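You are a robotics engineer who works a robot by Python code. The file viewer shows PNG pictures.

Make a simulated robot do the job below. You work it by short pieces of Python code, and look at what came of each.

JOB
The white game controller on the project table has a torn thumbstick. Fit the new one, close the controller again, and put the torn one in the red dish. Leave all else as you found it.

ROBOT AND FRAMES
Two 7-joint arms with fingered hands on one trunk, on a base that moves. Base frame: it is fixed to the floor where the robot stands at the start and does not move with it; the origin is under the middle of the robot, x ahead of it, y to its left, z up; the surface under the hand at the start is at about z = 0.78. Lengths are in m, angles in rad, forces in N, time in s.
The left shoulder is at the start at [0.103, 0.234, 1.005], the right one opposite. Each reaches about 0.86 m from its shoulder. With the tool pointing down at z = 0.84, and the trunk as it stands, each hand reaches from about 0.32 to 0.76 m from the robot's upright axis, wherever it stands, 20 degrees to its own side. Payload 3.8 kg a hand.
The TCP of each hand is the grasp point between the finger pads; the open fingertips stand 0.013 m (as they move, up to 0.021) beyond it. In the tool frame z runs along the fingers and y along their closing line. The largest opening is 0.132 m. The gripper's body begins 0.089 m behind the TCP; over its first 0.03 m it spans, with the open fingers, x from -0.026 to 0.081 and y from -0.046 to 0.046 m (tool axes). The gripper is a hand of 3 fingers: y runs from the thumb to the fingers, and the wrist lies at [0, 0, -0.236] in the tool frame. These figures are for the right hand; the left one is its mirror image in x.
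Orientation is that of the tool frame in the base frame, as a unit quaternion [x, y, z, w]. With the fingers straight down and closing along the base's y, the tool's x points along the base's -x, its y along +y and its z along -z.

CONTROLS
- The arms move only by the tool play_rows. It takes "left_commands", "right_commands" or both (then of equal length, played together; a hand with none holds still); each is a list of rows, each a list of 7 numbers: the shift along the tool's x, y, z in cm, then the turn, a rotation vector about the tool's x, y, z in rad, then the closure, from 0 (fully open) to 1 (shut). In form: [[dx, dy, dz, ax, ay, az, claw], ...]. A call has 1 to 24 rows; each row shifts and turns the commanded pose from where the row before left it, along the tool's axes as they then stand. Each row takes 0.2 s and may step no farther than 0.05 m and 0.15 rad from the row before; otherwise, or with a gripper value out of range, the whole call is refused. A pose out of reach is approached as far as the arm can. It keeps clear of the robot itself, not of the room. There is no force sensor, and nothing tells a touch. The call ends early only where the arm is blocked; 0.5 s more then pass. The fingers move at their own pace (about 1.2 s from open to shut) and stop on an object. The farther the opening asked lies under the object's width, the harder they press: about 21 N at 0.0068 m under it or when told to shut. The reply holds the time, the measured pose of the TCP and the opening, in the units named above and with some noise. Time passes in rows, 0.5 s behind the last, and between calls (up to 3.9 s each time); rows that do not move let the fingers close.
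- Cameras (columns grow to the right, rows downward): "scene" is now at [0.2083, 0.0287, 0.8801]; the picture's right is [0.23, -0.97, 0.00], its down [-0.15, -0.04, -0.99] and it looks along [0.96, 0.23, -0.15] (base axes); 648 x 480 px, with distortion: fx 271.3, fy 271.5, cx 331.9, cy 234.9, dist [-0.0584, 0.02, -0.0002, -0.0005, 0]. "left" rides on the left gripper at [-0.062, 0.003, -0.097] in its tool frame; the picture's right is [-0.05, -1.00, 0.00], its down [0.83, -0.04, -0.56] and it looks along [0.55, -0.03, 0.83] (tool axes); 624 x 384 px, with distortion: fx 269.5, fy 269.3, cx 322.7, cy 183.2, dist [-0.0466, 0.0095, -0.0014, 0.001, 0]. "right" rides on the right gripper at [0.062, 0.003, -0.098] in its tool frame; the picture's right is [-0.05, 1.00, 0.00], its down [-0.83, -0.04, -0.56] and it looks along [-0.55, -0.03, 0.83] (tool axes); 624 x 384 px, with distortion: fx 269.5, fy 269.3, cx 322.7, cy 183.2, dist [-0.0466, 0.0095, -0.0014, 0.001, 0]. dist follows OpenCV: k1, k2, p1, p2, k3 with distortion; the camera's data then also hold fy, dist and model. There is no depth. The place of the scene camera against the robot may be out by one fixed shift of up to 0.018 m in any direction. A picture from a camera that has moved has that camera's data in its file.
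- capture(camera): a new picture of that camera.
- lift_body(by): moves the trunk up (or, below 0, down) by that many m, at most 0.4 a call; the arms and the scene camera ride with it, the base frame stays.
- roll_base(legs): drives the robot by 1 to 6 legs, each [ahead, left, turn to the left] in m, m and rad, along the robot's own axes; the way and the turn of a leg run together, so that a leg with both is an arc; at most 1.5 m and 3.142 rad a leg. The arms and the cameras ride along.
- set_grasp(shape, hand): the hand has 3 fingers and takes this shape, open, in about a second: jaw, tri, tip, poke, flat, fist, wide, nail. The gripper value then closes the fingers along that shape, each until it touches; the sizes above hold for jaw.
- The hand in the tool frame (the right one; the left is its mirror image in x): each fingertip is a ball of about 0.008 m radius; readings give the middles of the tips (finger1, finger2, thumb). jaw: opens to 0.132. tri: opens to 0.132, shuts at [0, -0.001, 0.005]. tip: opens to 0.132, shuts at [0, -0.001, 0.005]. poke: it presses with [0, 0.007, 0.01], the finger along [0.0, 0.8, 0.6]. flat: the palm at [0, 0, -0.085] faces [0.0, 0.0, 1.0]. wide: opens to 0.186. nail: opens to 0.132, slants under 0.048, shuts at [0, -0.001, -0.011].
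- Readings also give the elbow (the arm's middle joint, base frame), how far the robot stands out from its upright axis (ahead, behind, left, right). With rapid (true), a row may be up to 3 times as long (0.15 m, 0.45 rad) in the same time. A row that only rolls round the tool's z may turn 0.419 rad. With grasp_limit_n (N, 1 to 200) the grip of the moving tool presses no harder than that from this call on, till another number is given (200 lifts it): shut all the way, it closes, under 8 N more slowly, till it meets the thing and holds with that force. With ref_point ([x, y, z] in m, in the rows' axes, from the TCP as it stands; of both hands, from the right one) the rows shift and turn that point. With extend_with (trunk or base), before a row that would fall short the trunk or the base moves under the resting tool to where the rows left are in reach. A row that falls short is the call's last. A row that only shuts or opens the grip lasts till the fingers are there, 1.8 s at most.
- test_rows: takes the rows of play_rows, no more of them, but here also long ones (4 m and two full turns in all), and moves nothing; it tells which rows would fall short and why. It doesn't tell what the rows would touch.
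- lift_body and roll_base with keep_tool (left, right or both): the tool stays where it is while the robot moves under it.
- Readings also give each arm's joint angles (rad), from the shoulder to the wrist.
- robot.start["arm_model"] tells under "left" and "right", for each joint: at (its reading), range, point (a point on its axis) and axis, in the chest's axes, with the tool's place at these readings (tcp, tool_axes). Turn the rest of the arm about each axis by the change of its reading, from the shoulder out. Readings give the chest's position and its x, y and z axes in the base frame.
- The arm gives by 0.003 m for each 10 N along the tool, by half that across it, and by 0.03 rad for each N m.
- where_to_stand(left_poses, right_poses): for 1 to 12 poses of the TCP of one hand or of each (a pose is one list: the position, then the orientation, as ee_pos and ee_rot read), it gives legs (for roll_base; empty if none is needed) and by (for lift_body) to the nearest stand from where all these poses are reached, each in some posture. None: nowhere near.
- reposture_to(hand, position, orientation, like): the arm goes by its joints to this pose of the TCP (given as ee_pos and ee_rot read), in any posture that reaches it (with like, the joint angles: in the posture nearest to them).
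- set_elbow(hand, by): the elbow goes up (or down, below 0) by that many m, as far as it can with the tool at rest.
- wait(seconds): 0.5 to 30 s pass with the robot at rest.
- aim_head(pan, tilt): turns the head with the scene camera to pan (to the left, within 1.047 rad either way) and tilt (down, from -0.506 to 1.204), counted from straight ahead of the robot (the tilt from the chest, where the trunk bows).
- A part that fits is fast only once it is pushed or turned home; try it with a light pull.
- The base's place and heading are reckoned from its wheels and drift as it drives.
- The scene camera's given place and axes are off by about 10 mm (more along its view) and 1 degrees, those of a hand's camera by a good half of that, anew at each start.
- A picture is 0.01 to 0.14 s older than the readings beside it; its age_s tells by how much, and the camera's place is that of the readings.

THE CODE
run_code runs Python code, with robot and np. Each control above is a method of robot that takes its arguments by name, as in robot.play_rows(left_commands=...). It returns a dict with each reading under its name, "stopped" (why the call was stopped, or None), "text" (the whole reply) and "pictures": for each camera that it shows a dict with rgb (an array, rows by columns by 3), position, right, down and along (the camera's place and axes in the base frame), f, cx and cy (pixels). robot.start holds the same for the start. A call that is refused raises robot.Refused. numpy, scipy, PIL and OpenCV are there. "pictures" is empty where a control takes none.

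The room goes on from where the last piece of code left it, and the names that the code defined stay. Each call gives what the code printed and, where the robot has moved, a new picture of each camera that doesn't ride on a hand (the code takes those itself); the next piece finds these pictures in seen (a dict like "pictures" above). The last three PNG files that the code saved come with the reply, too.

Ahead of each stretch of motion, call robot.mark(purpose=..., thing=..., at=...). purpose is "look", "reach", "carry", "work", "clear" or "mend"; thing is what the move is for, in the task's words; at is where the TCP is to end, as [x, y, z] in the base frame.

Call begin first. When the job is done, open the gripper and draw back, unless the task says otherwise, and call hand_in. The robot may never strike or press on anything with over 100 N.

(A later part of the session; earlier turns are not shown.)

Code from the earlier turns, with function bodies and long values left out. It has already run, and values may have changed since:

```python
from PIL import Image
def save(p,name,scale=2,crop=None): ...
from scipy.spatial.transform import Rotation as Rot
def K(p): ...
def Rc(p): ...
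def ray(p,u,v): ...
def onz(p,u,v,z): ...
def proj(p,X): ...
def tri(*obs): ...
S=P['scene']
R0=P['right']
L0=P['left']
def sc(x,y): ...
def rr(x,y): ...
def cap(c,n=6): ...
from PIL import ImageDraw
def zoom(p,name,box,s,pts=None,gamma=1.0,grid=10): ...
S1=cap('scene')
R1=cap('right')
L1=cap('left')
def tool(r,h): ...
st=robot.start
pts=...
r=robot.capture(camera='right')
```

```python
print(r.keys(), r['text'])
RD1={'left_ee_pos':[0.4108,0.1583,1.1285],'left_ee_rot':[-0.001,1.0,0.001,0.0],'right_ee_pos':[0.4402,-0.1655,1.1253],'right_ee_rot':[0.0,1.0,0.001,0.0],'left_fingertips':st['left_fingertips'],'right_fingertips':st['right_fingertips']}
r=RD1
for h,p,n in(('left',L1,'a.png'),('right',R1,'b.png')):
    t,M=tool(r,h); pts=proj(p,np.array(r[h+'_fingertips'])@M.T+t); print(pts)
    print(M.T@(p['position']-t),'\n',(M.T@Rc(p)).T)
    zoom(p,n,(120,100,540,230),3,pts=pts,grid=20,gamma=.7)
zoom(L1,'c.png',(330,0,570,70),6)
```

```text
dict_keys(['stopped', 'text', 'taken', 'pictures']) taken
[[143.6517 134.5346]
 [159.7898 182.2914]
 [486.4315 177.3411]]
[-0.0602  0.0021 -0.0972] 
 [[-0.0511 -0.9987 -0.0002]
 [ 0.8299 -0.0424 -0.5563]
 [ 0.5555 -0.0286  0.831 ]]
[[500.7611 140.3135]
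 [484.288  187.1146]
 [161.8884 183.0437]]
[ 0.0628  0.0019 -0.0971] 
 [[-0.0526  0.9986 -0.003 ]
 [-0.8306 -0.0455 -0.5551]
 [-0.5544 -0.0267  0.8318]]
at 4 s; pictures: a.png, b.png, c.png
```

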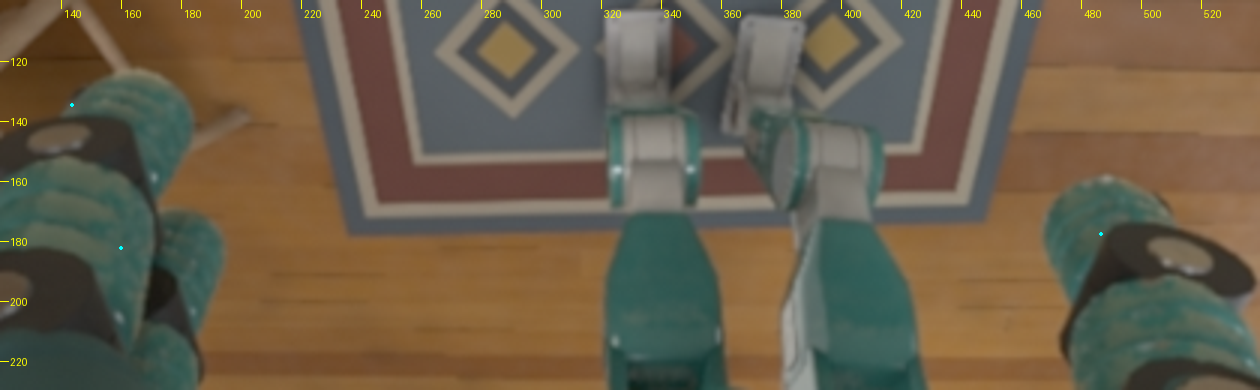

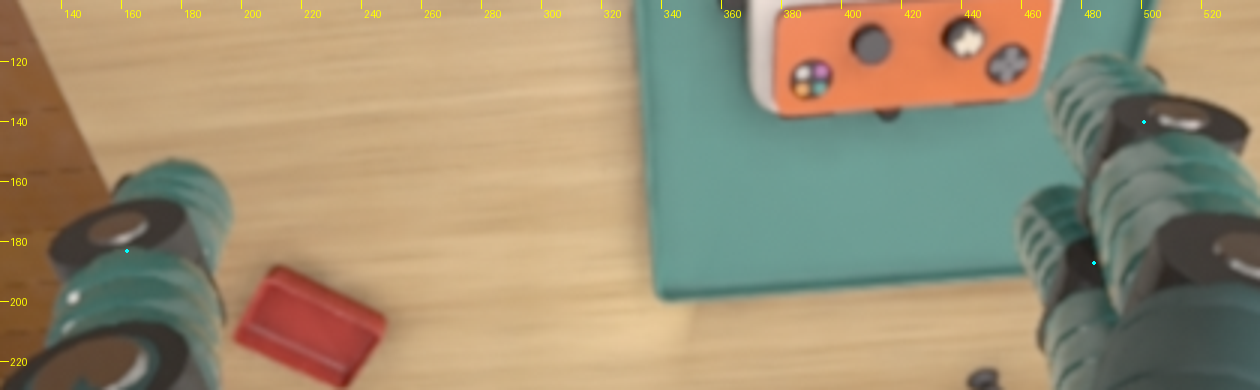

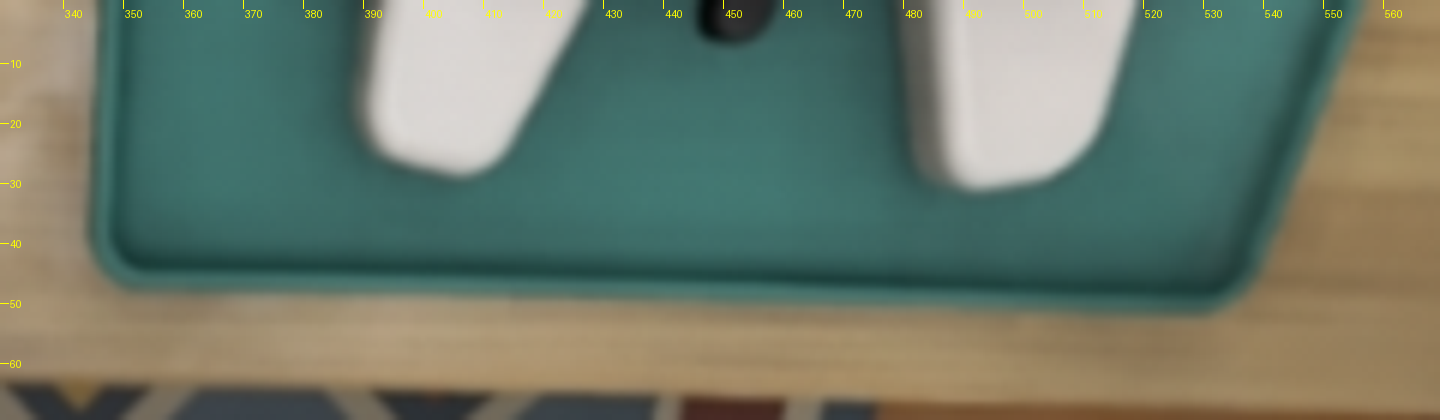

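```python
from scipy.optimize import least_squares
VIEWS={'S0':('scene',S),'R0':('right',R0),'L0':('left',L0),'S1':('scene',S1),'R1':('right',R1),'L1':('left',L1)}
OBS=[]  # view, point, u, v, sigma
def ob(v,n,x,y,box=None,s=1,sig=.5):
    if box is not None: x=box[0]+x/s-.5;y=box[1]+y/s-.5
    OBS.append((v,n,x,y,sig))
for n,x,y in[('capR',810,202),('capL',512,205),('dpad',341,209),('teal',926,168),('orange',982,165),('purple',937,198),('white',993,195),('pegN',678,497),('pegL',95,467),('pegR',1230,422)]: ob('S1',n,x,y,(260,210),8)
ob('S1','new',285.9,181.7)
for n,x,y in[('capR',549,592),('capL',833,573),('dpad',957,643),('white',339,667),('purple',393,663),('orange',336,718),('teal',389,714),('pegN',645,335),('pegR',127,452),('pegL',1158,372)]: ob('R1',n,x,y,(350,50),9)
ob('R1','new',450.1,231.4)
for n,x,y in[('capR',943,132),('capL',577,125),('dpad',364,185),('teal',1062,187),('purple',1090,193),('white',1164,194),('new',171,139)]: ob('S0',n,x,y,(340,205),8)
ob('S0','pegN',654,353,(330,200),6);ob('S0','pegL',112,321,(330,200),6)
for n,x,y in[('white',304,565),('purple',349,562),('orange',297,602),('teal',342,598),('pegR',127,388)]: ob('R0',n,x,y,(360,70),5)
ob('L1','pegN',452.5,0.8,sig=1.5)
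# tray corners (outer rim top, rough)
for v,n,x,y in[('L1','tNL',347.3,45.3),('L1','tNR',535.5,49),('R1','tNR',331.5,54),('R1','tNL',518,40),('R1','tFR',339.5,197.5),('S1','tNL',219,316.5),('S1','tNR',473.5,301.5),('S1','tFR',408,200.7),('L0','tNL',360,67),('R0','tNR',337,80),('R0','tFR',346.5,264.5),('S0','tNL',284,274)]: ob(v,n,x,y,sig=1.5)
for v,n,x,y in[('L0','cNL',25,92.5),('L1','cNL',122.5,63),('R0','cNR',7.5,87),('R1','cNR',108,59.5),('R1','cFL',589.5,250.5),('S1','cFL',147,177),('S0','cFL',232,224.5)]: ob(v,n,x,y,sig=1.5)
FIX={}
def fixtips(v,rd,h,uvs,sig=1.5):
    t,M=tool(rd,h);X=np.array(rd[h+'_fingertips'])@M.T+t
    for i,uv in enumerate(uvs):
        if uv is None: continue
        n=f'{v}{h}{i}';FIX[n]=X[i];ob(v,n,*uv,sig=sig)
fixtips('S0',st,'left',[(162,96),(138.5,87.5),(321.5,70)]);fixtips('S0',st,'right',[(592,61.5),(567.5,76),None])
fixtips('R1',RD1,'right',[(489,137),(476,177),(177,171)],2.5);fixtips('L1',RD1,'left',[(163,142),(177,185),(488,177)],2.5)
CAL={'scene':np.zeros(9),'left':np.zeros(6),'right':np.zeros(6)}
def corr(p,c,cal=None):
    e=(cal or CAL)[c];q=dict(p);M=Rc(p)
    q['position']=np.array(p['position'])+M@e[:3]+(e[6:9] if c=='scene' else 0)
    q['right'],q['down'],q['along']=(M@Rot.from_rotvec(e[3:6]).as_matrix()).T
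    return q
def solve(extra=None,verbose=True):
    global CAL,PT
    names=sorted({o[1] for o in OBS if o[1] not in FIX})
    X0=[]
    for n in names:
        os_=[(corr(VIEWS[v][1],VIEWS[v][0]),x,y) for v,m,x,y,s in OBS if m==n]
        X0.append(tri(*os_)[0] if len(os_)>1 else onz(*os_[0],.8))
    vs=list(VIEWS)
    def unpack(x):
        cal={'scene':x[:9],'left':x[9:15],'right':x[15:21]}
        dv=x[21:21+6*len(vs)].reshape(-1,6)
        pt=dict(zip(names,x[21+6*len(vs):].reshape(-1,3)));pt.update(FIX);return cal,dv,pt
    def cams(cal,dv):
        out={}
        for i,v in enumerate(vs):
            c,p=VIEWS[v];q=corr(p,c,cal);q['position']=q['position']+dv[i,:3]
            q['right'],q['down'],q['along']=(Rot.from_rotvec(dv[i,3:]).as_matrix()@Rc(q)).T;out[v]=q
        return out
    def f(x):
        cal,dv,pt=unpack(x);cs=cams(cal,dv);res=[]
        for v in vs:
            o=[a for a in OBS if a[0]==v]
            if o: res+=list(((proj(cs[v],[pt[a[1]] for a in o])-[[a[2],a[3]] for a in o])/np.array([[a[4]] for a in o])).ravel())
        res+=list(x[:9]/[.006,.006,.01,.012,.012,.012,.008,.008,.008])+list(x[9:21]/([.004,.004,.005,.008,.008,.008]*2))
        res+=list((dv/np.array([.0005]*3+[.0015]*3)).ravel())
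        if extra: res+=list(extra(pt))
        return np.array(res)
    x0=np.concatenate([CAL['scene'],CAL['left'],CAL['right'],np.zeros(6*len(vs)),np.ravel(X0)])
    s=least_squares(f,x0,x_scale=.001,loss='soft_l1',f_scale=2)
    CAL,dv,PT=unpack(s.x);cs=cams(CAL,dv)
    sd=np.sqrt(np.diag(np.linalg.inv(s.jac.T@s.jac)))
    if verbose:
        print('cost',s.cost,len(s.fun));print(CAL)
        for i,n in enumerate(names): print(n,PT[n],sd[21+6*len(vs)+3*i:][:3])
        for v,n,x,y,sg in OBS:
            e=proj(cs[v],PT[n])[0]-[x,y]
            if np.linalg.norm(e)>2*sg: print('  res',v,n,e)
    return cs
def ex(pt): return [(pt['capR'][2]-pt['capL'][2])/.0004,(pt['pegN'][2]-pt['pegL'][2])/.0004,(pt['pegN'][2]-pt['pegR'][2])/.0004,(pt['cNL'][2]-pt['cNR'][2])/.001,(pt['cNL'][2]-pt['cFL'][2])/.001,(pt['tNL'][2]-pt['tNR'][2])/.001,(pt['tNL'][2]-pt['tFR'][2])/.001]
CS=solve(ex)
```

```text
cost 20.747545630379634 198
{'scene': array([-0.0005,  0.0039,  0.0011, -0.0109,  0.0054,  0.0143,  0.003 ,  0.0023, -0.0049]), 'left': array([-0.0039, -0.0007, -0.0061, -0.0027, -0.0011,  0.014 ]), 'right': array([-0.0025,  0.0051, -0.0105,  0.0024,  0.0035, -0.0035])}
cFL [0.926  0.5014 0.7754] [0.0094 0.0079 0.0045]
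cNL [0.3885 0.4807 0.7754] [0.0032 0.0052 0.0045]
cNR [ 0.4254 -0.5101  0.7754] [0.0026 0.0053 0.0045]
capL [0.5204 0.0118 0.8366] [0.0015 0.0007 0.0009]
capR [ 0.5213 -0.0362  0.8364] [0.0014 0.0007 0.0009]
dpad [0.5379 0.0413 0.8255] [0.0016 0.0007 0.0011]
new [0.808  0.1015 0.7993] [0.0038 0.0017 0.0027]
orange [ 0.5469 -0.0688  0.8265] [0.0016 0.0007 0.0014]
pegL [0.4982 0.079  0.8024] [0.0016 0.0008 0.001 ]
pegN [ 0.4885 -0.0136  0.8024] [0.0014 0.0007 0.001 ]
pegR [ 0.5052 -0.1044  0.8025] [0.0014 0.0008 0.001 ]
purple [ 0.5368 -0.0595  0.8265] [0.0014 0.0007 0.0011]
tFR [ 0.7008 -0.1456  0.7975] [0.0038 0.0019 0.0017]
tNL [0.4269 0.1245 0.7974] [0.0015 0.0011 0.0014]
tNR [ 0.4359 -0.1546  0.7978] [0.0016 0.0013 0.0016]
teal [ 0.5468 -0.0589  0.8259] [0.0014 0.0007 0.0011]
white [ 0.537  -0.0691  0.8267] [0.0014 0.0007 0.0011]
at 4 s; pictures: none, as the robot has not moved
```

```python
def px(x,y,box,s): return box[0]+x/s-.5,box[1]+y/s-.5
s1=CS['S1'];r1=CS['R1'];s0=CS['S0']
zt=.8252
for n,x,y in[('nearL',260,346),('nearR',1070,313),('farL',280,157),('farR',1000,129),('leftN',219,310),('leftF',232,195),('rightN',1108,275),('rightF',1058,165),('holeLl',455,270),('holeLr',577,268),('holeLn',516,303),('holeRl',748,258),('holeRr',870,257),('holeRn',808,290)]:
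    print(n,onz(s1,*px(x,y,(260,210),8),zt))
for n,x,y in[('nearR',310,478),('nearL',1030,420),('farR',300,806),('farL',1000,746),('right',256,620),('left',1070,570)]:
    print('R',n,onz(r1,*px(x,y,(350,50),9),zt))
for n,x,y in[('capRl',754,202),('capRr',866,202),('capLl',456,208),('capLr',569,208)]: print(n,onz(s1,*px(x,y,(260,210),8),.8355))
def onx(p,u,v,x):
    o,d=ray(p,u,v); return o+d*(x-o[0])/d[0]
for n,x,y,X in[('plate top',800,240,.5035),('plate bot',800,323,.5035),('cap top front',577,138,.5115),('cap bot front',577,183,.5115),('stem l',543,200,.520),('stem r',609,200,.520),('hole',577,217,.52)]:
    print(n,onx(s0,*px(x,y,(340,205),8),X))
print('tray floor',onx(s1,*px(678,590,(260,210),8),.4825))
print('new base',onx(s1,286.3,189.8,.808),onx(s1,281.3,190,.808),onx(s1,292,189.6,.808),onx(s1,281.6,182.5,.808),onx(s1,290,182.3,.808))
for a,b in[((1003,371),(494,412)),((1099,387),(425,378))]: pass
print('dish',[tri((s1,a[0]/2,a[1]/2),(r1,b[0]/2,b[1]/2)) for a,b in[((992,391),(497,412)),((1094,408),(425,378)),((1100,386),(396,425)),((1004,371),(470,459))]])
l0=CS['L0'];l1=CS['L1']
print('knee',tri((l0,680/2,292/2),(l1,676/2,275/2)),'feet',onz(l1,665/2,208/2,0.03))
zoom(S1,'a.png',(480,170,570,225),12)
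```

```text
nearL [0.4989 0.0506 0.8252]
nearR [ 0.5044 -0.0755  0.8252]
farL [0.5555 0.0534 0.8252]
farR [ 0.5616 -0.0746  0.8252]
leftN [0.5087 0.0582 0.8252]
leftF [0.5431 0.0604 0.8252]
rightN [ 0.5148 -0.0838  0.8252]
rightF [ 0.549  -0.0825  0.8252]
holeLl [0.5191 0.0213 0.8252]
holeLr [0.5191 0.0016 0.8252]
holeLn [0.5095 0.0113 0.8252]
holeRl [ 0.5213 -0.0263  0.8252]
holeRr [ 0.5211 -0.0461  0.8252]
holeRn [ 0.5119 -0.0351  0.8252]
R nearR [ 0.5038 -0.0761  0.8252]
R nearL [0.4989 0.0457 0.8252]
R farR [ 0.5644 -0.0734  0.8252]
R farL [0.5584 0.0541 0.8252]
R right [ 0.5285 -0.0837  0.8252]
R left [0.5256 0.059  0.8252]
capRl [ 0.522  -0.027   0.8355]
capRr [ 0.5215 -0.0449  0.8355]
capLl [0.5215 0.0208 0.8355]
capLr [0.521  0.0027 0.8355]
plate top [ 0.5035 -0.0157  0.8242]
plate bot [ 0.5035 -0.0162  0.8133]
cap top front [0.5115 0.0123 0.8361]
cap bot front [0.5115 0.0121 0.83  ]
stem l [0.52   0.016  0.8263]
stem r [0.52   0.0071 0.8265]
hole [0.52   0.0114 0.8241]
tray floor [ 0.4825 -0.0135  0.7888]
new base [0.808  0.1026 0.7796] [0.808  0.1141 0.7793] [0.808  0.0895 0.7799] [0.808  0.1115 0.7975] [0.808  0.0925 0.7976]
dish [(array([ 0.7117, -0.3295,  0.8021]), [np.float64(0.0022695157483671124), np.float64(0.0022695157483671596)]), (array([ 0.6579, -0.3903,  0.8105]), [np.float64(0.0014288927630092079), np.float64(0.0014288927630090994)]), (array([ 0.7172, -0.4399,  0.8063]), [np.float64(0.002126227501422867), np.float64(0.002126227501422836)]), (array([ 0.7765, -0.3764,  0.7982]), [np.float64(0.0006860197992224137), np.float64(0.0006860197992224563)])]
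knee (array([-0.4405, -0.0137, -0.8155]), [np.float64(0.005891219052909542), np.float64(0.005891219052909486)]) feet [0.0987 0.0996 0.03  ]
at 4 s; pictures: a.png
```

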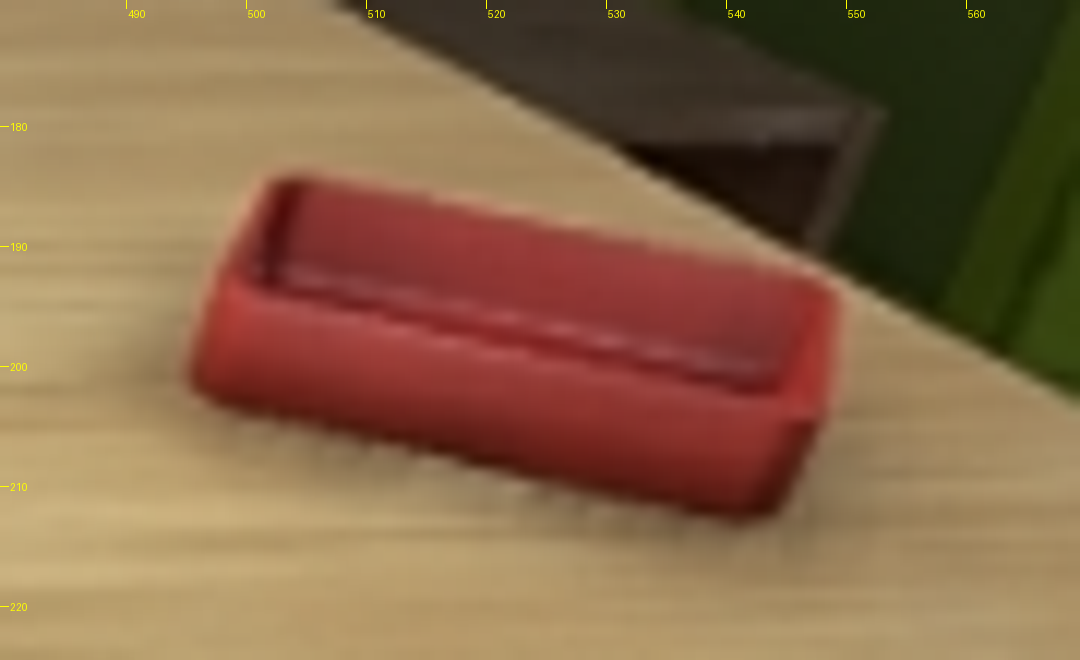

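```python
AM=st['arm_model']
def fk(h,q,chest_p,chest_R,full=False):
    m=AM[h];Rm=np.eye(3);t=np.zeros(3);pts=[]
    for i in range(7):
        a=np.array(m['axis'][i]);a/=np.linalg.norm(a);p=np.array(m['point'][i])
        pts.append(chest_p+chest_R@(Rm@p+t))
        Ri=Rot.from_rotvec(a*(q[i]-m['at'][i])).as_matrix()
        t=t+Rm@(p-Ri@p);Rm=Rm@Ri
    P_=chest_p+chest_R@(Rm@np.array(m['tcp'])+t);M=chest_R@Rm@np.array(m['tool_axes']).T
    return (P_,M,np.array(pts)) if full else (P_,M)
def down(yaw_deg,tilt=None):
    M=Rot.from_euler('z',yaw_deg,degrees=True).as_matrix()@np.diag([-1.,1,-1])
    return M if tilt is None else Rot.from_rotvec(np.radians(tilt)).as_matrix()@M
def chest(hh,dx,dy,th):
    s=hh/.17;p=np.array([.0543+s*(-.0598),0,1.0012+s*.1707]);pit=.5675+s*(.1885-.5675)
    Z=Rot.from_euler('z',th,degrees=True).as_matrix()
    return Z@p+[dx,dy,0],Z@Rot.from_euler('y',pit).as_matrix()
print(fk('right',[1.649,0.983,-0.796,1.749,1.765,-2.011,-0.384],*chest(.17,0,0,0)))
def pose(p,M): return list(map(float,p))+list(map(float,Rot.from_matrix(M).as_quat()))
Lp=[pose([.53,-.012,.827],down(-87.5)),pose([.53,-.012,.88],down(-87.5))]
Rp=[pose([.52,.012,.838],down(90)),pose([.808,.1015,.80],down(90)),pose([.808,.1015,.85],down(90)),pose([.715,-.384,.83],down(45))]
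r=robot.where_to_stand(left_poses=Lp,right_poses=Rp);print(r['text'])
for hh in(.17,.1,.05,0):
  for dx,dy,th in[(.15,0,0),(.15,.1,0),(.15,.15,0),(.15,0,15),(.15,.05,15),(.15,0,25),(.12,0,25),(.15,-.05,30),(.18,.05,10)]:
    cp,cR=chest(hh,dx,dy,th);sr=cp+cR@[.0382,-.2342,.0283];sl=cp+cR@[.0382,.2342,.0283]
    print(hh,dx,dy,th,np.array([np.linalg.norm(np.array(p[:3])+[0,0,.236]-sr) for p in Rp]),np.linalg.norm(np.array(Lp[0][:3])+[0,0,.236]-sl).round(3))
```

```text
(array([ 0.4389, -0.1661,  1.1254]), array([[-1.    , -0.0008,  0.0006],
       [-0.0008,  1.    ,  0.0028],
       [-0.0006,  0.0028, -1.    ]]))
legs: None
by: None
0.17 0.15 0 0 [0.4305 0.7228 0.7136 0.5629] 0.441
0.17 0.15 0.1 0 [0.3822 0.6821 0.6724 0.5974] 0.504
0.17 0.15 0.15 0 [0.366  0.6665 0.6566 0.6199] 0.54
0.17 0.15 0 15 [0.3755 0.6639 0.6539 0.5132] 0.492
0.17 0.15 0.05 15 [0.3473 0.6414 0.6311 0.5316] 0.519
0.17 0.15 0 25 [0.3373 0.6238 0.6132 0.4878] 0.522
0.17 0.12 0 25 [0.359  0.6493 0.639  0.5146] 0.548
0.17 0.15 -0.05 30 [0.3511 0.6291 0.6186 0.4595] 0.516
0.17 0.18 0.05 10 [0.343  0.6353 0.6249 0.5191] 0.481
0.1 0.15 0 0 [0.3944 0.6863 0.6824 0.5246] 0.403
0.1 0.15 0.1 0 [0.3411 0.6434 0.6391 0.5614] 0.471
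0.1 0.15 0.15 0 [0.3228 0.6268 0.6224 0.5854] 0.509
0.1 0.15 0 15 [0.3343 0.6238 0.6195 0.4777] 0.459
0.1 0.15 0.05 15 [0.3035 0.6005 0.5959 0.4982] 0.489
0.1 0.15 0 25 [0.2926 0.5821 0.5774 0.4561] 0.493
0.1 0.12 0 25 [0.3151 0.608  0.6036 0.4831] 0.519
0.1 0.15 -0.05 30 [0.3075 0.5875 0.5828 0.4275] 0.486
0.1 0.18 0.05 10 [0.3003 0.5949 0.5903 0.4837] 0.449
0.05 0.15 0 0 [0.378  0.6658 0.6659 0.5043] 0.385
0.05 0.15 0.1 0 [0.322  0.6215 0.6215 0.5425] 0.456
0.05 0.15 0.15 0 [0.3026 0.6043 0.6044 0.5673] 0.495
0.05 0.15 0 15 [0.3154 0.6011 0.6012 0.4602] 0.444
0.05 0.15 0.05 15 [0.2834 0.5772 0.5773 0.4819] 0.475
0.05 0.15 0 25 [0.2722 0.5584 0.5585 0.4419] 0.48
0.05 0.12 0 25 [0.2945 0.5845 0.5846 0.4686] 0.505
0.05 0.15 -0.05 30 [0.2874 0.5638 0.5639 0.4135] 0.472
0.05 0.18 0.05 10 [0.2812 0.5722 0.5722 0.4662] 0.435
0 0.15 0 0 [0.3707 0.6505 0.6548 0.4908] 0.376
0 0.15 0.1 0 [0.3133 0.605  0.6096 0.5299] 0.448
0 0.15 0.15 0 [0.2933 0.5873 0.5921 0.5552] 0.488
0 0.15 0 15 [0.3071 0.5839 0.5887 0.4501] 0.437
0 0.15 0.05 15 [0.275  0.5597 0.5648 0.4728] 0.469
0 0.15 0 25 [0.2639 0.5406 0.5458 0.4355] 0.474
0 0.12 0 25 [0.2851 0.5667 0.5717 0.4615] 0.499
0 0.15 -0.05 30 [0.2789 0.546  0.5511 0.4079] 0.466
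0 0.18 0.05 10 [0.2741 0.5552 0.5603 0.4561] 0.429
at 4 s; pictures: scene
```

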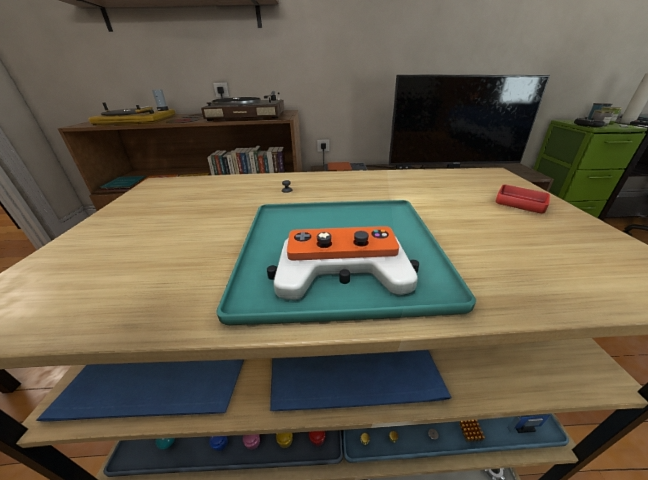

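```python
for nm,kw in[('plateL',dict(left_poses=Lp)),('tornR',dict(right_poses=Rp[:1])),('newR',dict(right_poses=Rp[1:3])),('dishR',dict(right_poses=Rp[3:])),('torn+new R',dict(right_poses=Rp[:3])),('allR',dict(right_poses=Rp)),('newL',dict(left_poses=[pose([.808,.1015,.80],down(-90))])),('newL+plate',dict(left_poses=Lp+[pose([.808,.1015,.80],down(-90))],right_poses=[Rp[0],Rp[3]])),('noDish',dict(left_poses=Lp,right_poses=Rp[:3]))]:
    print(nm,robot.where_to_stand(**kw)['text'].replace('\n','; '))
```

```text
plateL legs: [[0.075, 0.0, 0.0]]; by: 0.0
tornR legs: []; by: -0.1
newR legs: [[0.075, 0.075, 0.0], [0.0, 0.0, 1.571]]; by: 0.0
dishR legs: [[0.075, -0.15, 0.0], [0.0, 0.0, 0.524]]; by: 0.0
torn+new R legs: [[0.075, 0.075, 0.0], [0.0, 0.0, 1.571]]; by: 0.0
allR legs: [[0.075, 0.0, 0.0], [0.0, 0.0, 1.047]]; by: 0.0
newL legs: [[0.075, 0.0, 0.0], [0.0, 0.0, -1.047]]; by: 0.0
newL+plate legs: None; by: None
noDish legs: None; by: None
at 4 s; pictures: scene
```

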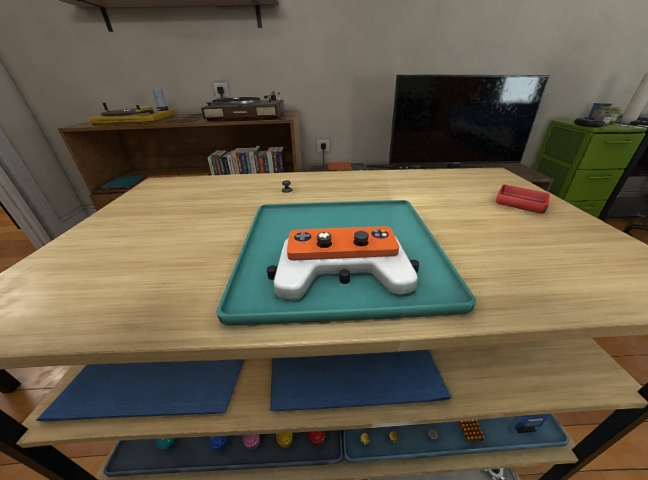

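```python
def ik(h,p,M,cp,cR,q0,w=0.02):
    lo,hi=np.array(AM[h]['range']).T
    def f(q):
        P_,M_=fk(h,q,cp,cR)
        return np.concatenate([(P_-p),.2*Rot.from_matrix(M_@M.T).as_rotvec(),w*.01*(q-q0)])
    s=least_squares(f,np.clip(q0,lo+1e-3,hi-1e-3),bounds=(lo,hi),max_nfev=60)
    return s.x,np.linalg.norm(s.fun[:6])
qR=np.array([1.649,0.983,-0.796,1.749,1.765,-2.011,-0.384]);qL=np.array([1.667,1.007,-0.801,1.852,-1.306,1.995,-0.279])
for hh,dx,dy,th in[(.17,0,0,0),(.07,.075,0,0),(.05,.1,0,30),(0,.1,.05,20),(.05,.1,.05,30),(.08,.1,0,40)]:
    cp,cR=chest(hh,dx,dy,th);print('--',hh,dx,dy,th)
    for n,h,p,y,q0 in[('plate','left',[.53,-.012,.827],-87.5,qL),('torn','right',[.52,.012,.838],90,qR),('new','right',[.808,.1015,.80],90,qR),('dish','right',[.715,-.384,.83],45,qR)]:
        q,e=ik(h,np.array(p),down(y),cp,cR,q0);print(n,q.round(2),round(e,4),fk(h,q,cp,cR,True)[2][3])
def rows_to(p0,M0,p1,M1,g,n=1):
    rows=[];rv=Rot.from_matrix(M0.T@M1).as_rotvec()/n;M=M0
    for i in range(n):
        rows.append(list(100*M.T@(np.array(p1)-p0)/n)+list(rv)+[g]);M=M@Rot.from_rotvec(rv).as_matrix()
    return [[float(x) for x in r] for r in rows]
t,M=tool(RD1,'left');print(robot.test_rows(left_commands=rows_to(t,M,[.53,-.012,.827],down(-87.5),0,12))['text'])
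t,M=tool(RD1,'right');print(robot.test_rows(right_commands=rows_to(t,M,[.52,.012,.838],down(90),0,12))['text'])
```

```text
-- 0.17 0 0 0
plate [ 1.54  0.34 -1.33  1.06 -1.72  1.41 -2.07] 0.0 [0.3539 0.2244 1.1143]
torn [ 1.53  0.37 -1.3   1.14  1.4  -1.45 -2.07] 0.0 [ 0.3544 -0.2335  1.1158]
new [ 1.62 -0.01 -1.53  0.19  1.66 -0.79 -2.59] 0.1608 [ 0.3257 -0.1103  1.1065]
dish [ 1.46  0.58 -1.    0.19  1.32 -1.22 -2.47] 0.0529 [ 0.3486 -0.3044  1.1228]
-- 0.07 0.075 0 0
plate [ 1.77  0.6  -1.16  1.7  -1.68  1.66 -1.63] 0.0 [0.4692 0.2799 1.0391]
torn [ 1.79  0.61 -1.15  1.74  1.48 -1.68 -1.64] 0.0 [ 0.4696 -0.2812  1.0446]
new [ 2.    0.03 -1.41  0.19  1.63 -1.2  -2.56] 0.0764 [ 0.4383 -0.0874  1.0553]
dish [ 1.63  1.04 -1.    0.9   1.43 -1.62 -2.15] 0.0 [ 0.418  -0.4169  1.0545]
-- 0.05 0.1 0 30
plate [ 2.08  0.01 -1.23  1.24 -1.63  1.62 -1.96] 0.0 [0.3789 0.2458 1.0496]
torn [ 1.34  1.21 -0.65  2.35  1.58 -1.83 -1.22] 0.0 [ 0.591  -0.268   0.9971]
new [ 1.75  0.86 -1.04  0.92  1.41 -1.62 -2.2 ] 0.0 [ 0.6095 -0.122   1.0264]
dish [ 0.19  1.28  0.73  1.53  1.22 -1.98 -2.04] 0.0 [ 0.4427 -0.4431  0.9577]
-- 0 0.1 0.05 20
plate [ 2.18  0.09 -1.1   1.33 -1.65  1.78 -1.75] 0.0 [0.4373 0.2662 1.0041]
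torn [ 1.57  1.14 -0.55  2.33  1.72 -1.99 -1.27] 0.0 [ 0.5726 -0.2549  0.9501]
new [ 1.98  0.79 -1.04  0.9   1.4  -1.72 -2.26] 0.0 [ 0.5981 -0.1079  0.9973]
dish [ 0.57  1.48  0.46  1.37  1.33 -1.97 -2.13] 0.0 [ 0.4388 -0.4174  0.9566]
-- 0.05 0.1 0.05 30
plate [ 2.14 -0.14 -1.23  1.06 -1.63  1.61 -1.97] 0.0 [0.3751 0.2437 1.0536]
torn [ 1.13  1.33 -0.43  2.44  1.62 -1.83 -1.31] 0.0 [ 0.5666 -0.2731  0.9969]
new [ 1.66  1.   -0.99  1.08  1.42 -1.63 -2.19] 0.0 [ 0.6116 -0.1236  1.0229]
dish [ 0.09  1.31  0.8   1.4   1.23 -1.92 -2.19] 0.0 [ 0.4317 -0.4041  0.9726]
-- 0.08 0.1 0 40
plate [ 2.11 -0.23 -1.34  0.96 -1.55  1.5  -2.17] 0.0 [0.3281 0.2077 1.0848]
torn [ 1.17  1.53 -0.76  2.46  1.57 -1.53 -1.21] 0.0 [ 0.5985 -0.2763  1.0867]
new [ 1.46  1.09 -0.93  1.12  1.41 -1.57 -2.12] 0.0 [ 0.6273 -0.1367  1.0398]
dish [ 1.49  2.27 -1.82  1.58  2.08 -1.03 -2.2 ] 0.0 [ 0.4511 -0.3987  1.2061]
every row is in reach
left fingertips at the last pose, as now bent (base frame): [[0.603, -0.022, 0.824], [0.602, 0.002, 0.824], [0.454, -0.016, 0.825]]
every row is in reach
right fingertips at the last pose, as now bent (base frame): [[0.445, -0.001, 0.834], [0.445, 0.023, 0.833], [0.594, 0.011, 0.834]]
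at 4 s; pictures: scene
```

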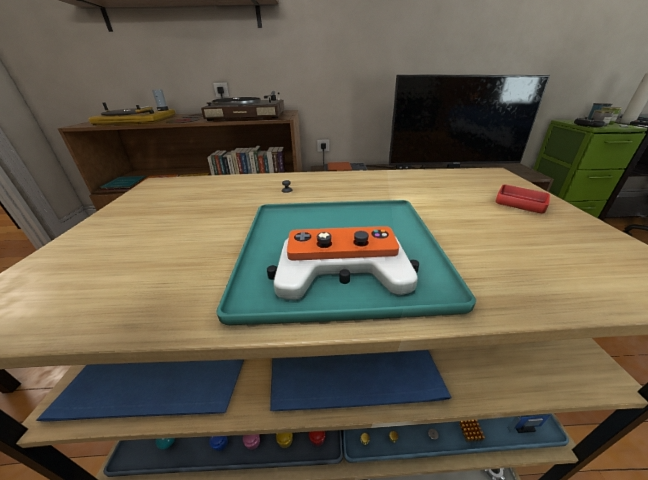

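```python
from scipy.spatial.transform import Slerp
from scipy.interpolate import PchipInterpolator
CMD={'left':[np.array([0.4108,0.1583,1.1285]),down(0),0.],'right':[np.array([0.4395,-0.1657,1.1253]),down(0),0.]}
def plan(h,wps,n=None,step=.04,astep=.13,ease=True):
    # wps: list of (pos, M or None, grip or None); smooth path through them
    p0,M0,g0=CMD[h];ps=[p0];Ms=[M0];gs=[g0]
    for w in wps:
        ps.append(np.array(w[0],float));Ms.append(Ms[-1] if len(w)<2 or w[1] is None else w[1]);gs.append(gs[-1] if len(w)<3 or w[2] is None else w[2])
    ps=np.array(ps)
    seg=[max(np.linalg.norm(ps[i+1]-ps[i])/step,Rot.from_matrix(Ms[i].T@Ms[i+1]).magnitude()/astep,1e-3) for i in range(len(wps))]
    s=np.concatenate([[0],np.cumsum(seg)]);fp=PchipInterpolator(s,ps);sl=Slerp(s,Rot.from_matrix(np.array(Ms)))
    N=n or int(np.ceil(s[-1]))+(1 if ease and s[-1]>2 else 0)
    while True:
        w=np.ones(N)
        if ease and N>3: w[0]=w[-1]=.5
        u=np.minimum(np.cumsum(w)/w.sum()*s[-1],s[-1]);rows=[];p,M=p0,M0
        for x in u:
            p1=fp(x);M1=sl(x).as_matrix()
            rows.append([float(a) for a in list(100*M.T@(p1-p))+list(Rot.from_matrix(M.T@M1).as_rotvec())+[np.clip(np.interp(x,s,gs),0,1)]]);p,M=p1,M1
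        A=np.array(rows)
        if np.linalg.norm(A[:,:3],axis=1).max()<4.95 and np.linalg.norm(A[:,3:6],axis=1).max()<.148: break
        N+=1
    return rows,[ps[-1],Ms[-1],gs[-1]]
LAST=None
def show(r,hs=('left','right')):
    print('t',r['time'],'stopped',r['stopped'])
    for h in hs:
        t,M=tool(r,h);print(h,t,'err mm',1000*(t-CMD[h][0]),'rot',Rot.from_matrix(M@CMD[h][1].T).as_rotvec(),'open',r[h+'_opening'],'tips',r[h+'_fingertips'],'q',r[h+'_joint angles'])
def go(h,wps,test=False,kw={},**k):
    global LAST
    rows,end=plan(h,wps,**k)
    if test: print(len(rows),robot.test_rows(**{h+'_commands':rows})['text']);return
    r=robot.play_rows(**{h+'_commands':rows},**kw);CMD[h]=end;LAST=r;print(len(rows),'rows');show(r,[h]);return r
MOUNT={}
for h,ps,rds in(('left',[L1],[RD1]),('right',[R1],[RD1])):
    t,M=tool(RD1,h);MOUNT[h]=(M.T@(ps[0]['position']-t),M.T@Rc(ps[0]))
W=[([.522,.005,.95],down(-80),.33),([.530,-.012,.885],down(-87.5),.35)]
go('left',W,test=True)
robot.mark(purpose="reach",thing="faceplate of the white game controller",at=[.530,-.012,.834])
r=go('left',W)
L2=cap('left');S2=cap('scene');RD2=r
save(L2,'a.png');save(S2,'b.png')
```

```text
14 every row is in reach
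left fingertips at the last pose, as now bent (base frame): [[0.604, -0.021, 0.881], [0.603, 0.003, 0.881], [0.454, -0.016, 0.882]]
14 rows
t 7.1 stopped None
left [ 0.5274 -0.0135  0.8871] err mm [-2.6 -1.5  2.1] rot [ 0.0028  0.0001 -0.0012] open 0.0844 tips [[-0.0129, 0.0502, 0.0054], [0.0125, 0.0499, 0.0052], [0.0006, -0.0515, 0.0037]] q [1.63, 0.396, -1.323, 1.138, -1.635, 1.478, -2.028]
at 7 s; pictures: scene, a.png, b.png
```

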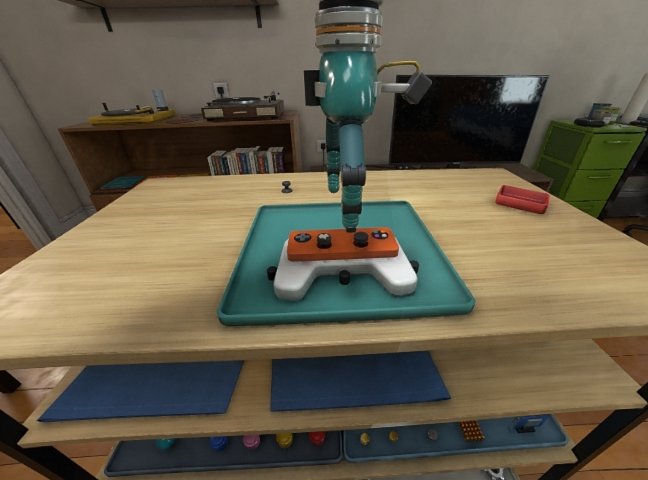

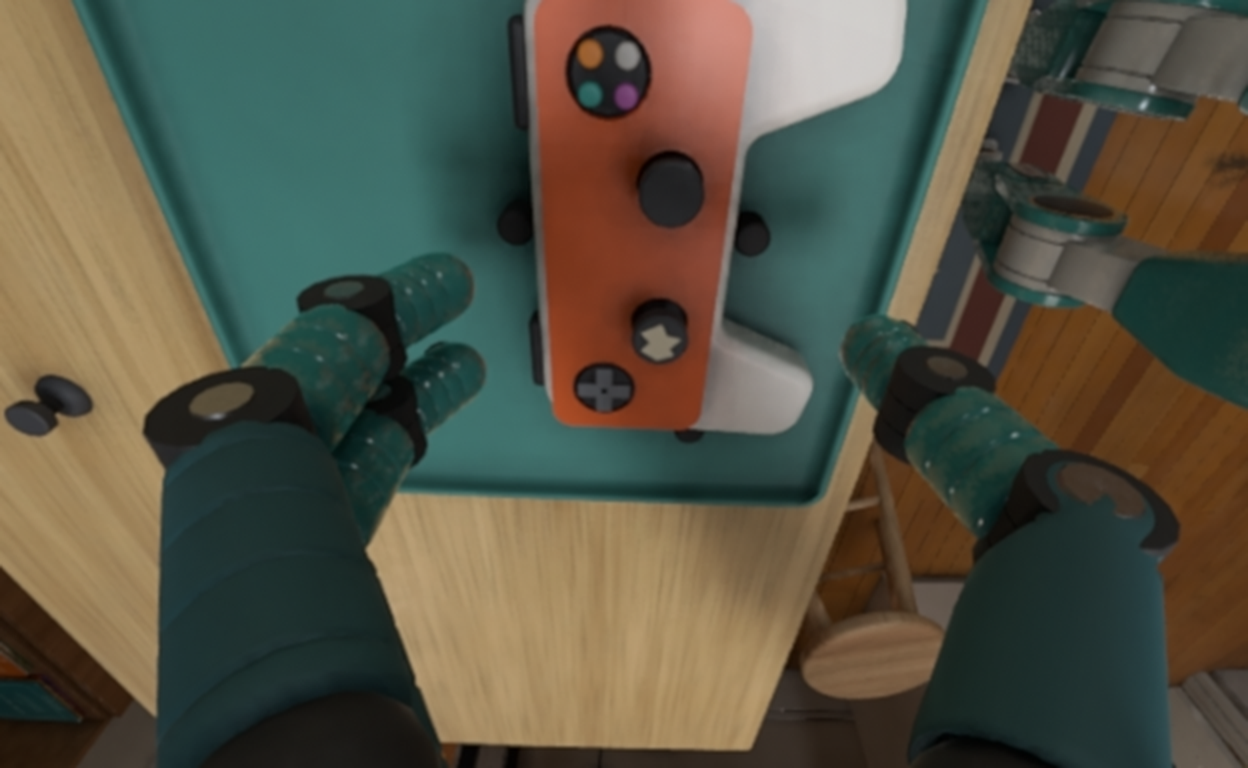

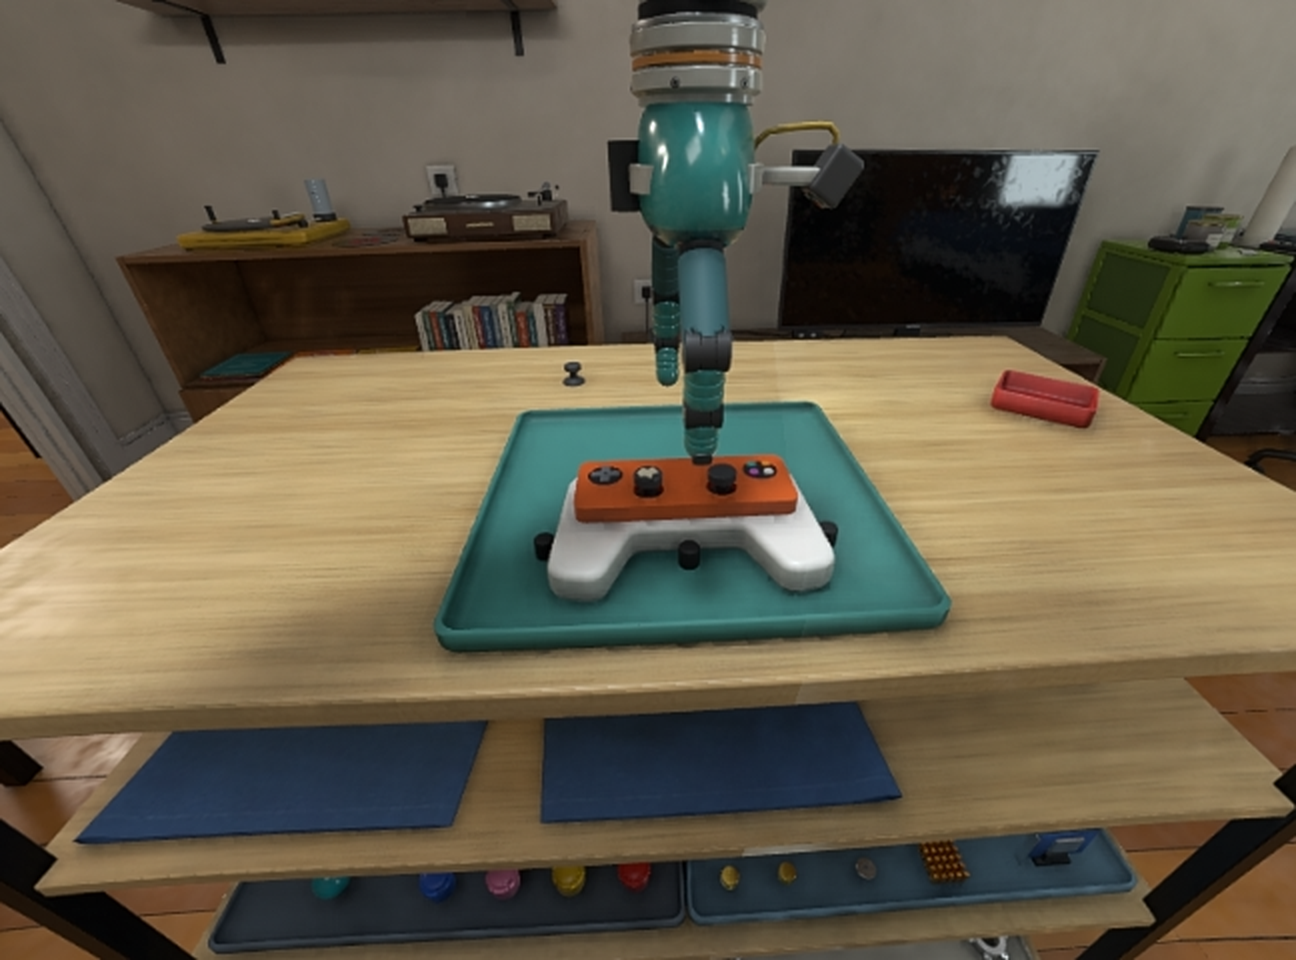

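```python
MOUNT={'left':(np.array([-.0617,.003,-.0975]),MOUNT['left'][1]),'right':(np.array([.0623,.003,-.0975]),MOUNT['right'][1])}
def tcp_of(h,p):
    M=Rc(p)@MOUNT[h][1].T; return p['position']-M@MOUNT[h][0],M
ps=np.array([robot.capture(camera='left')['pictures']['left']['position'] for i in range(12)]);print(ps.mean(0),ps.std(0))
t,M=tcp_of('left',L2);print(t,Rot.from_matrix(M@CMD['left'][1].T).as_rotvec())
print(S2['position'],S1['position'],S2['along'],S1['along'])
zoom(L2,'a.png',(235,0,415,120),8,gamma=.7)
zoom(L2,'b.png',(235,110,415,230),8,gamma=.7)
t,M=tool(RD2,'left');pts=proj(corr(S2,'scene'),np.array(RD2['left_fingertips'])@M.T+t);print(pts)
zoom(S2,'c.png',(280,160,410,270),9,pts=pts,gamma=.8)
```

```text
[ 0.5327 -0.076   0.9849] [0. 0. 0.]
[ 0.5269 -0.0144  0.8874] [ 0.0006 -0.0006  0.0026]
[0.2258 0.     1.0315] [0.2257 0.0001 1.0296] [ 0.8523  0.0002 -0.5231] [ 0.8524  0.0002 -0.523 ]
[[349.4804 185.7045]
 [331.0221 186.1293]
 [347.3398 221.0932]]
at 7 s; pictures: a.png, b.png, c.png
```

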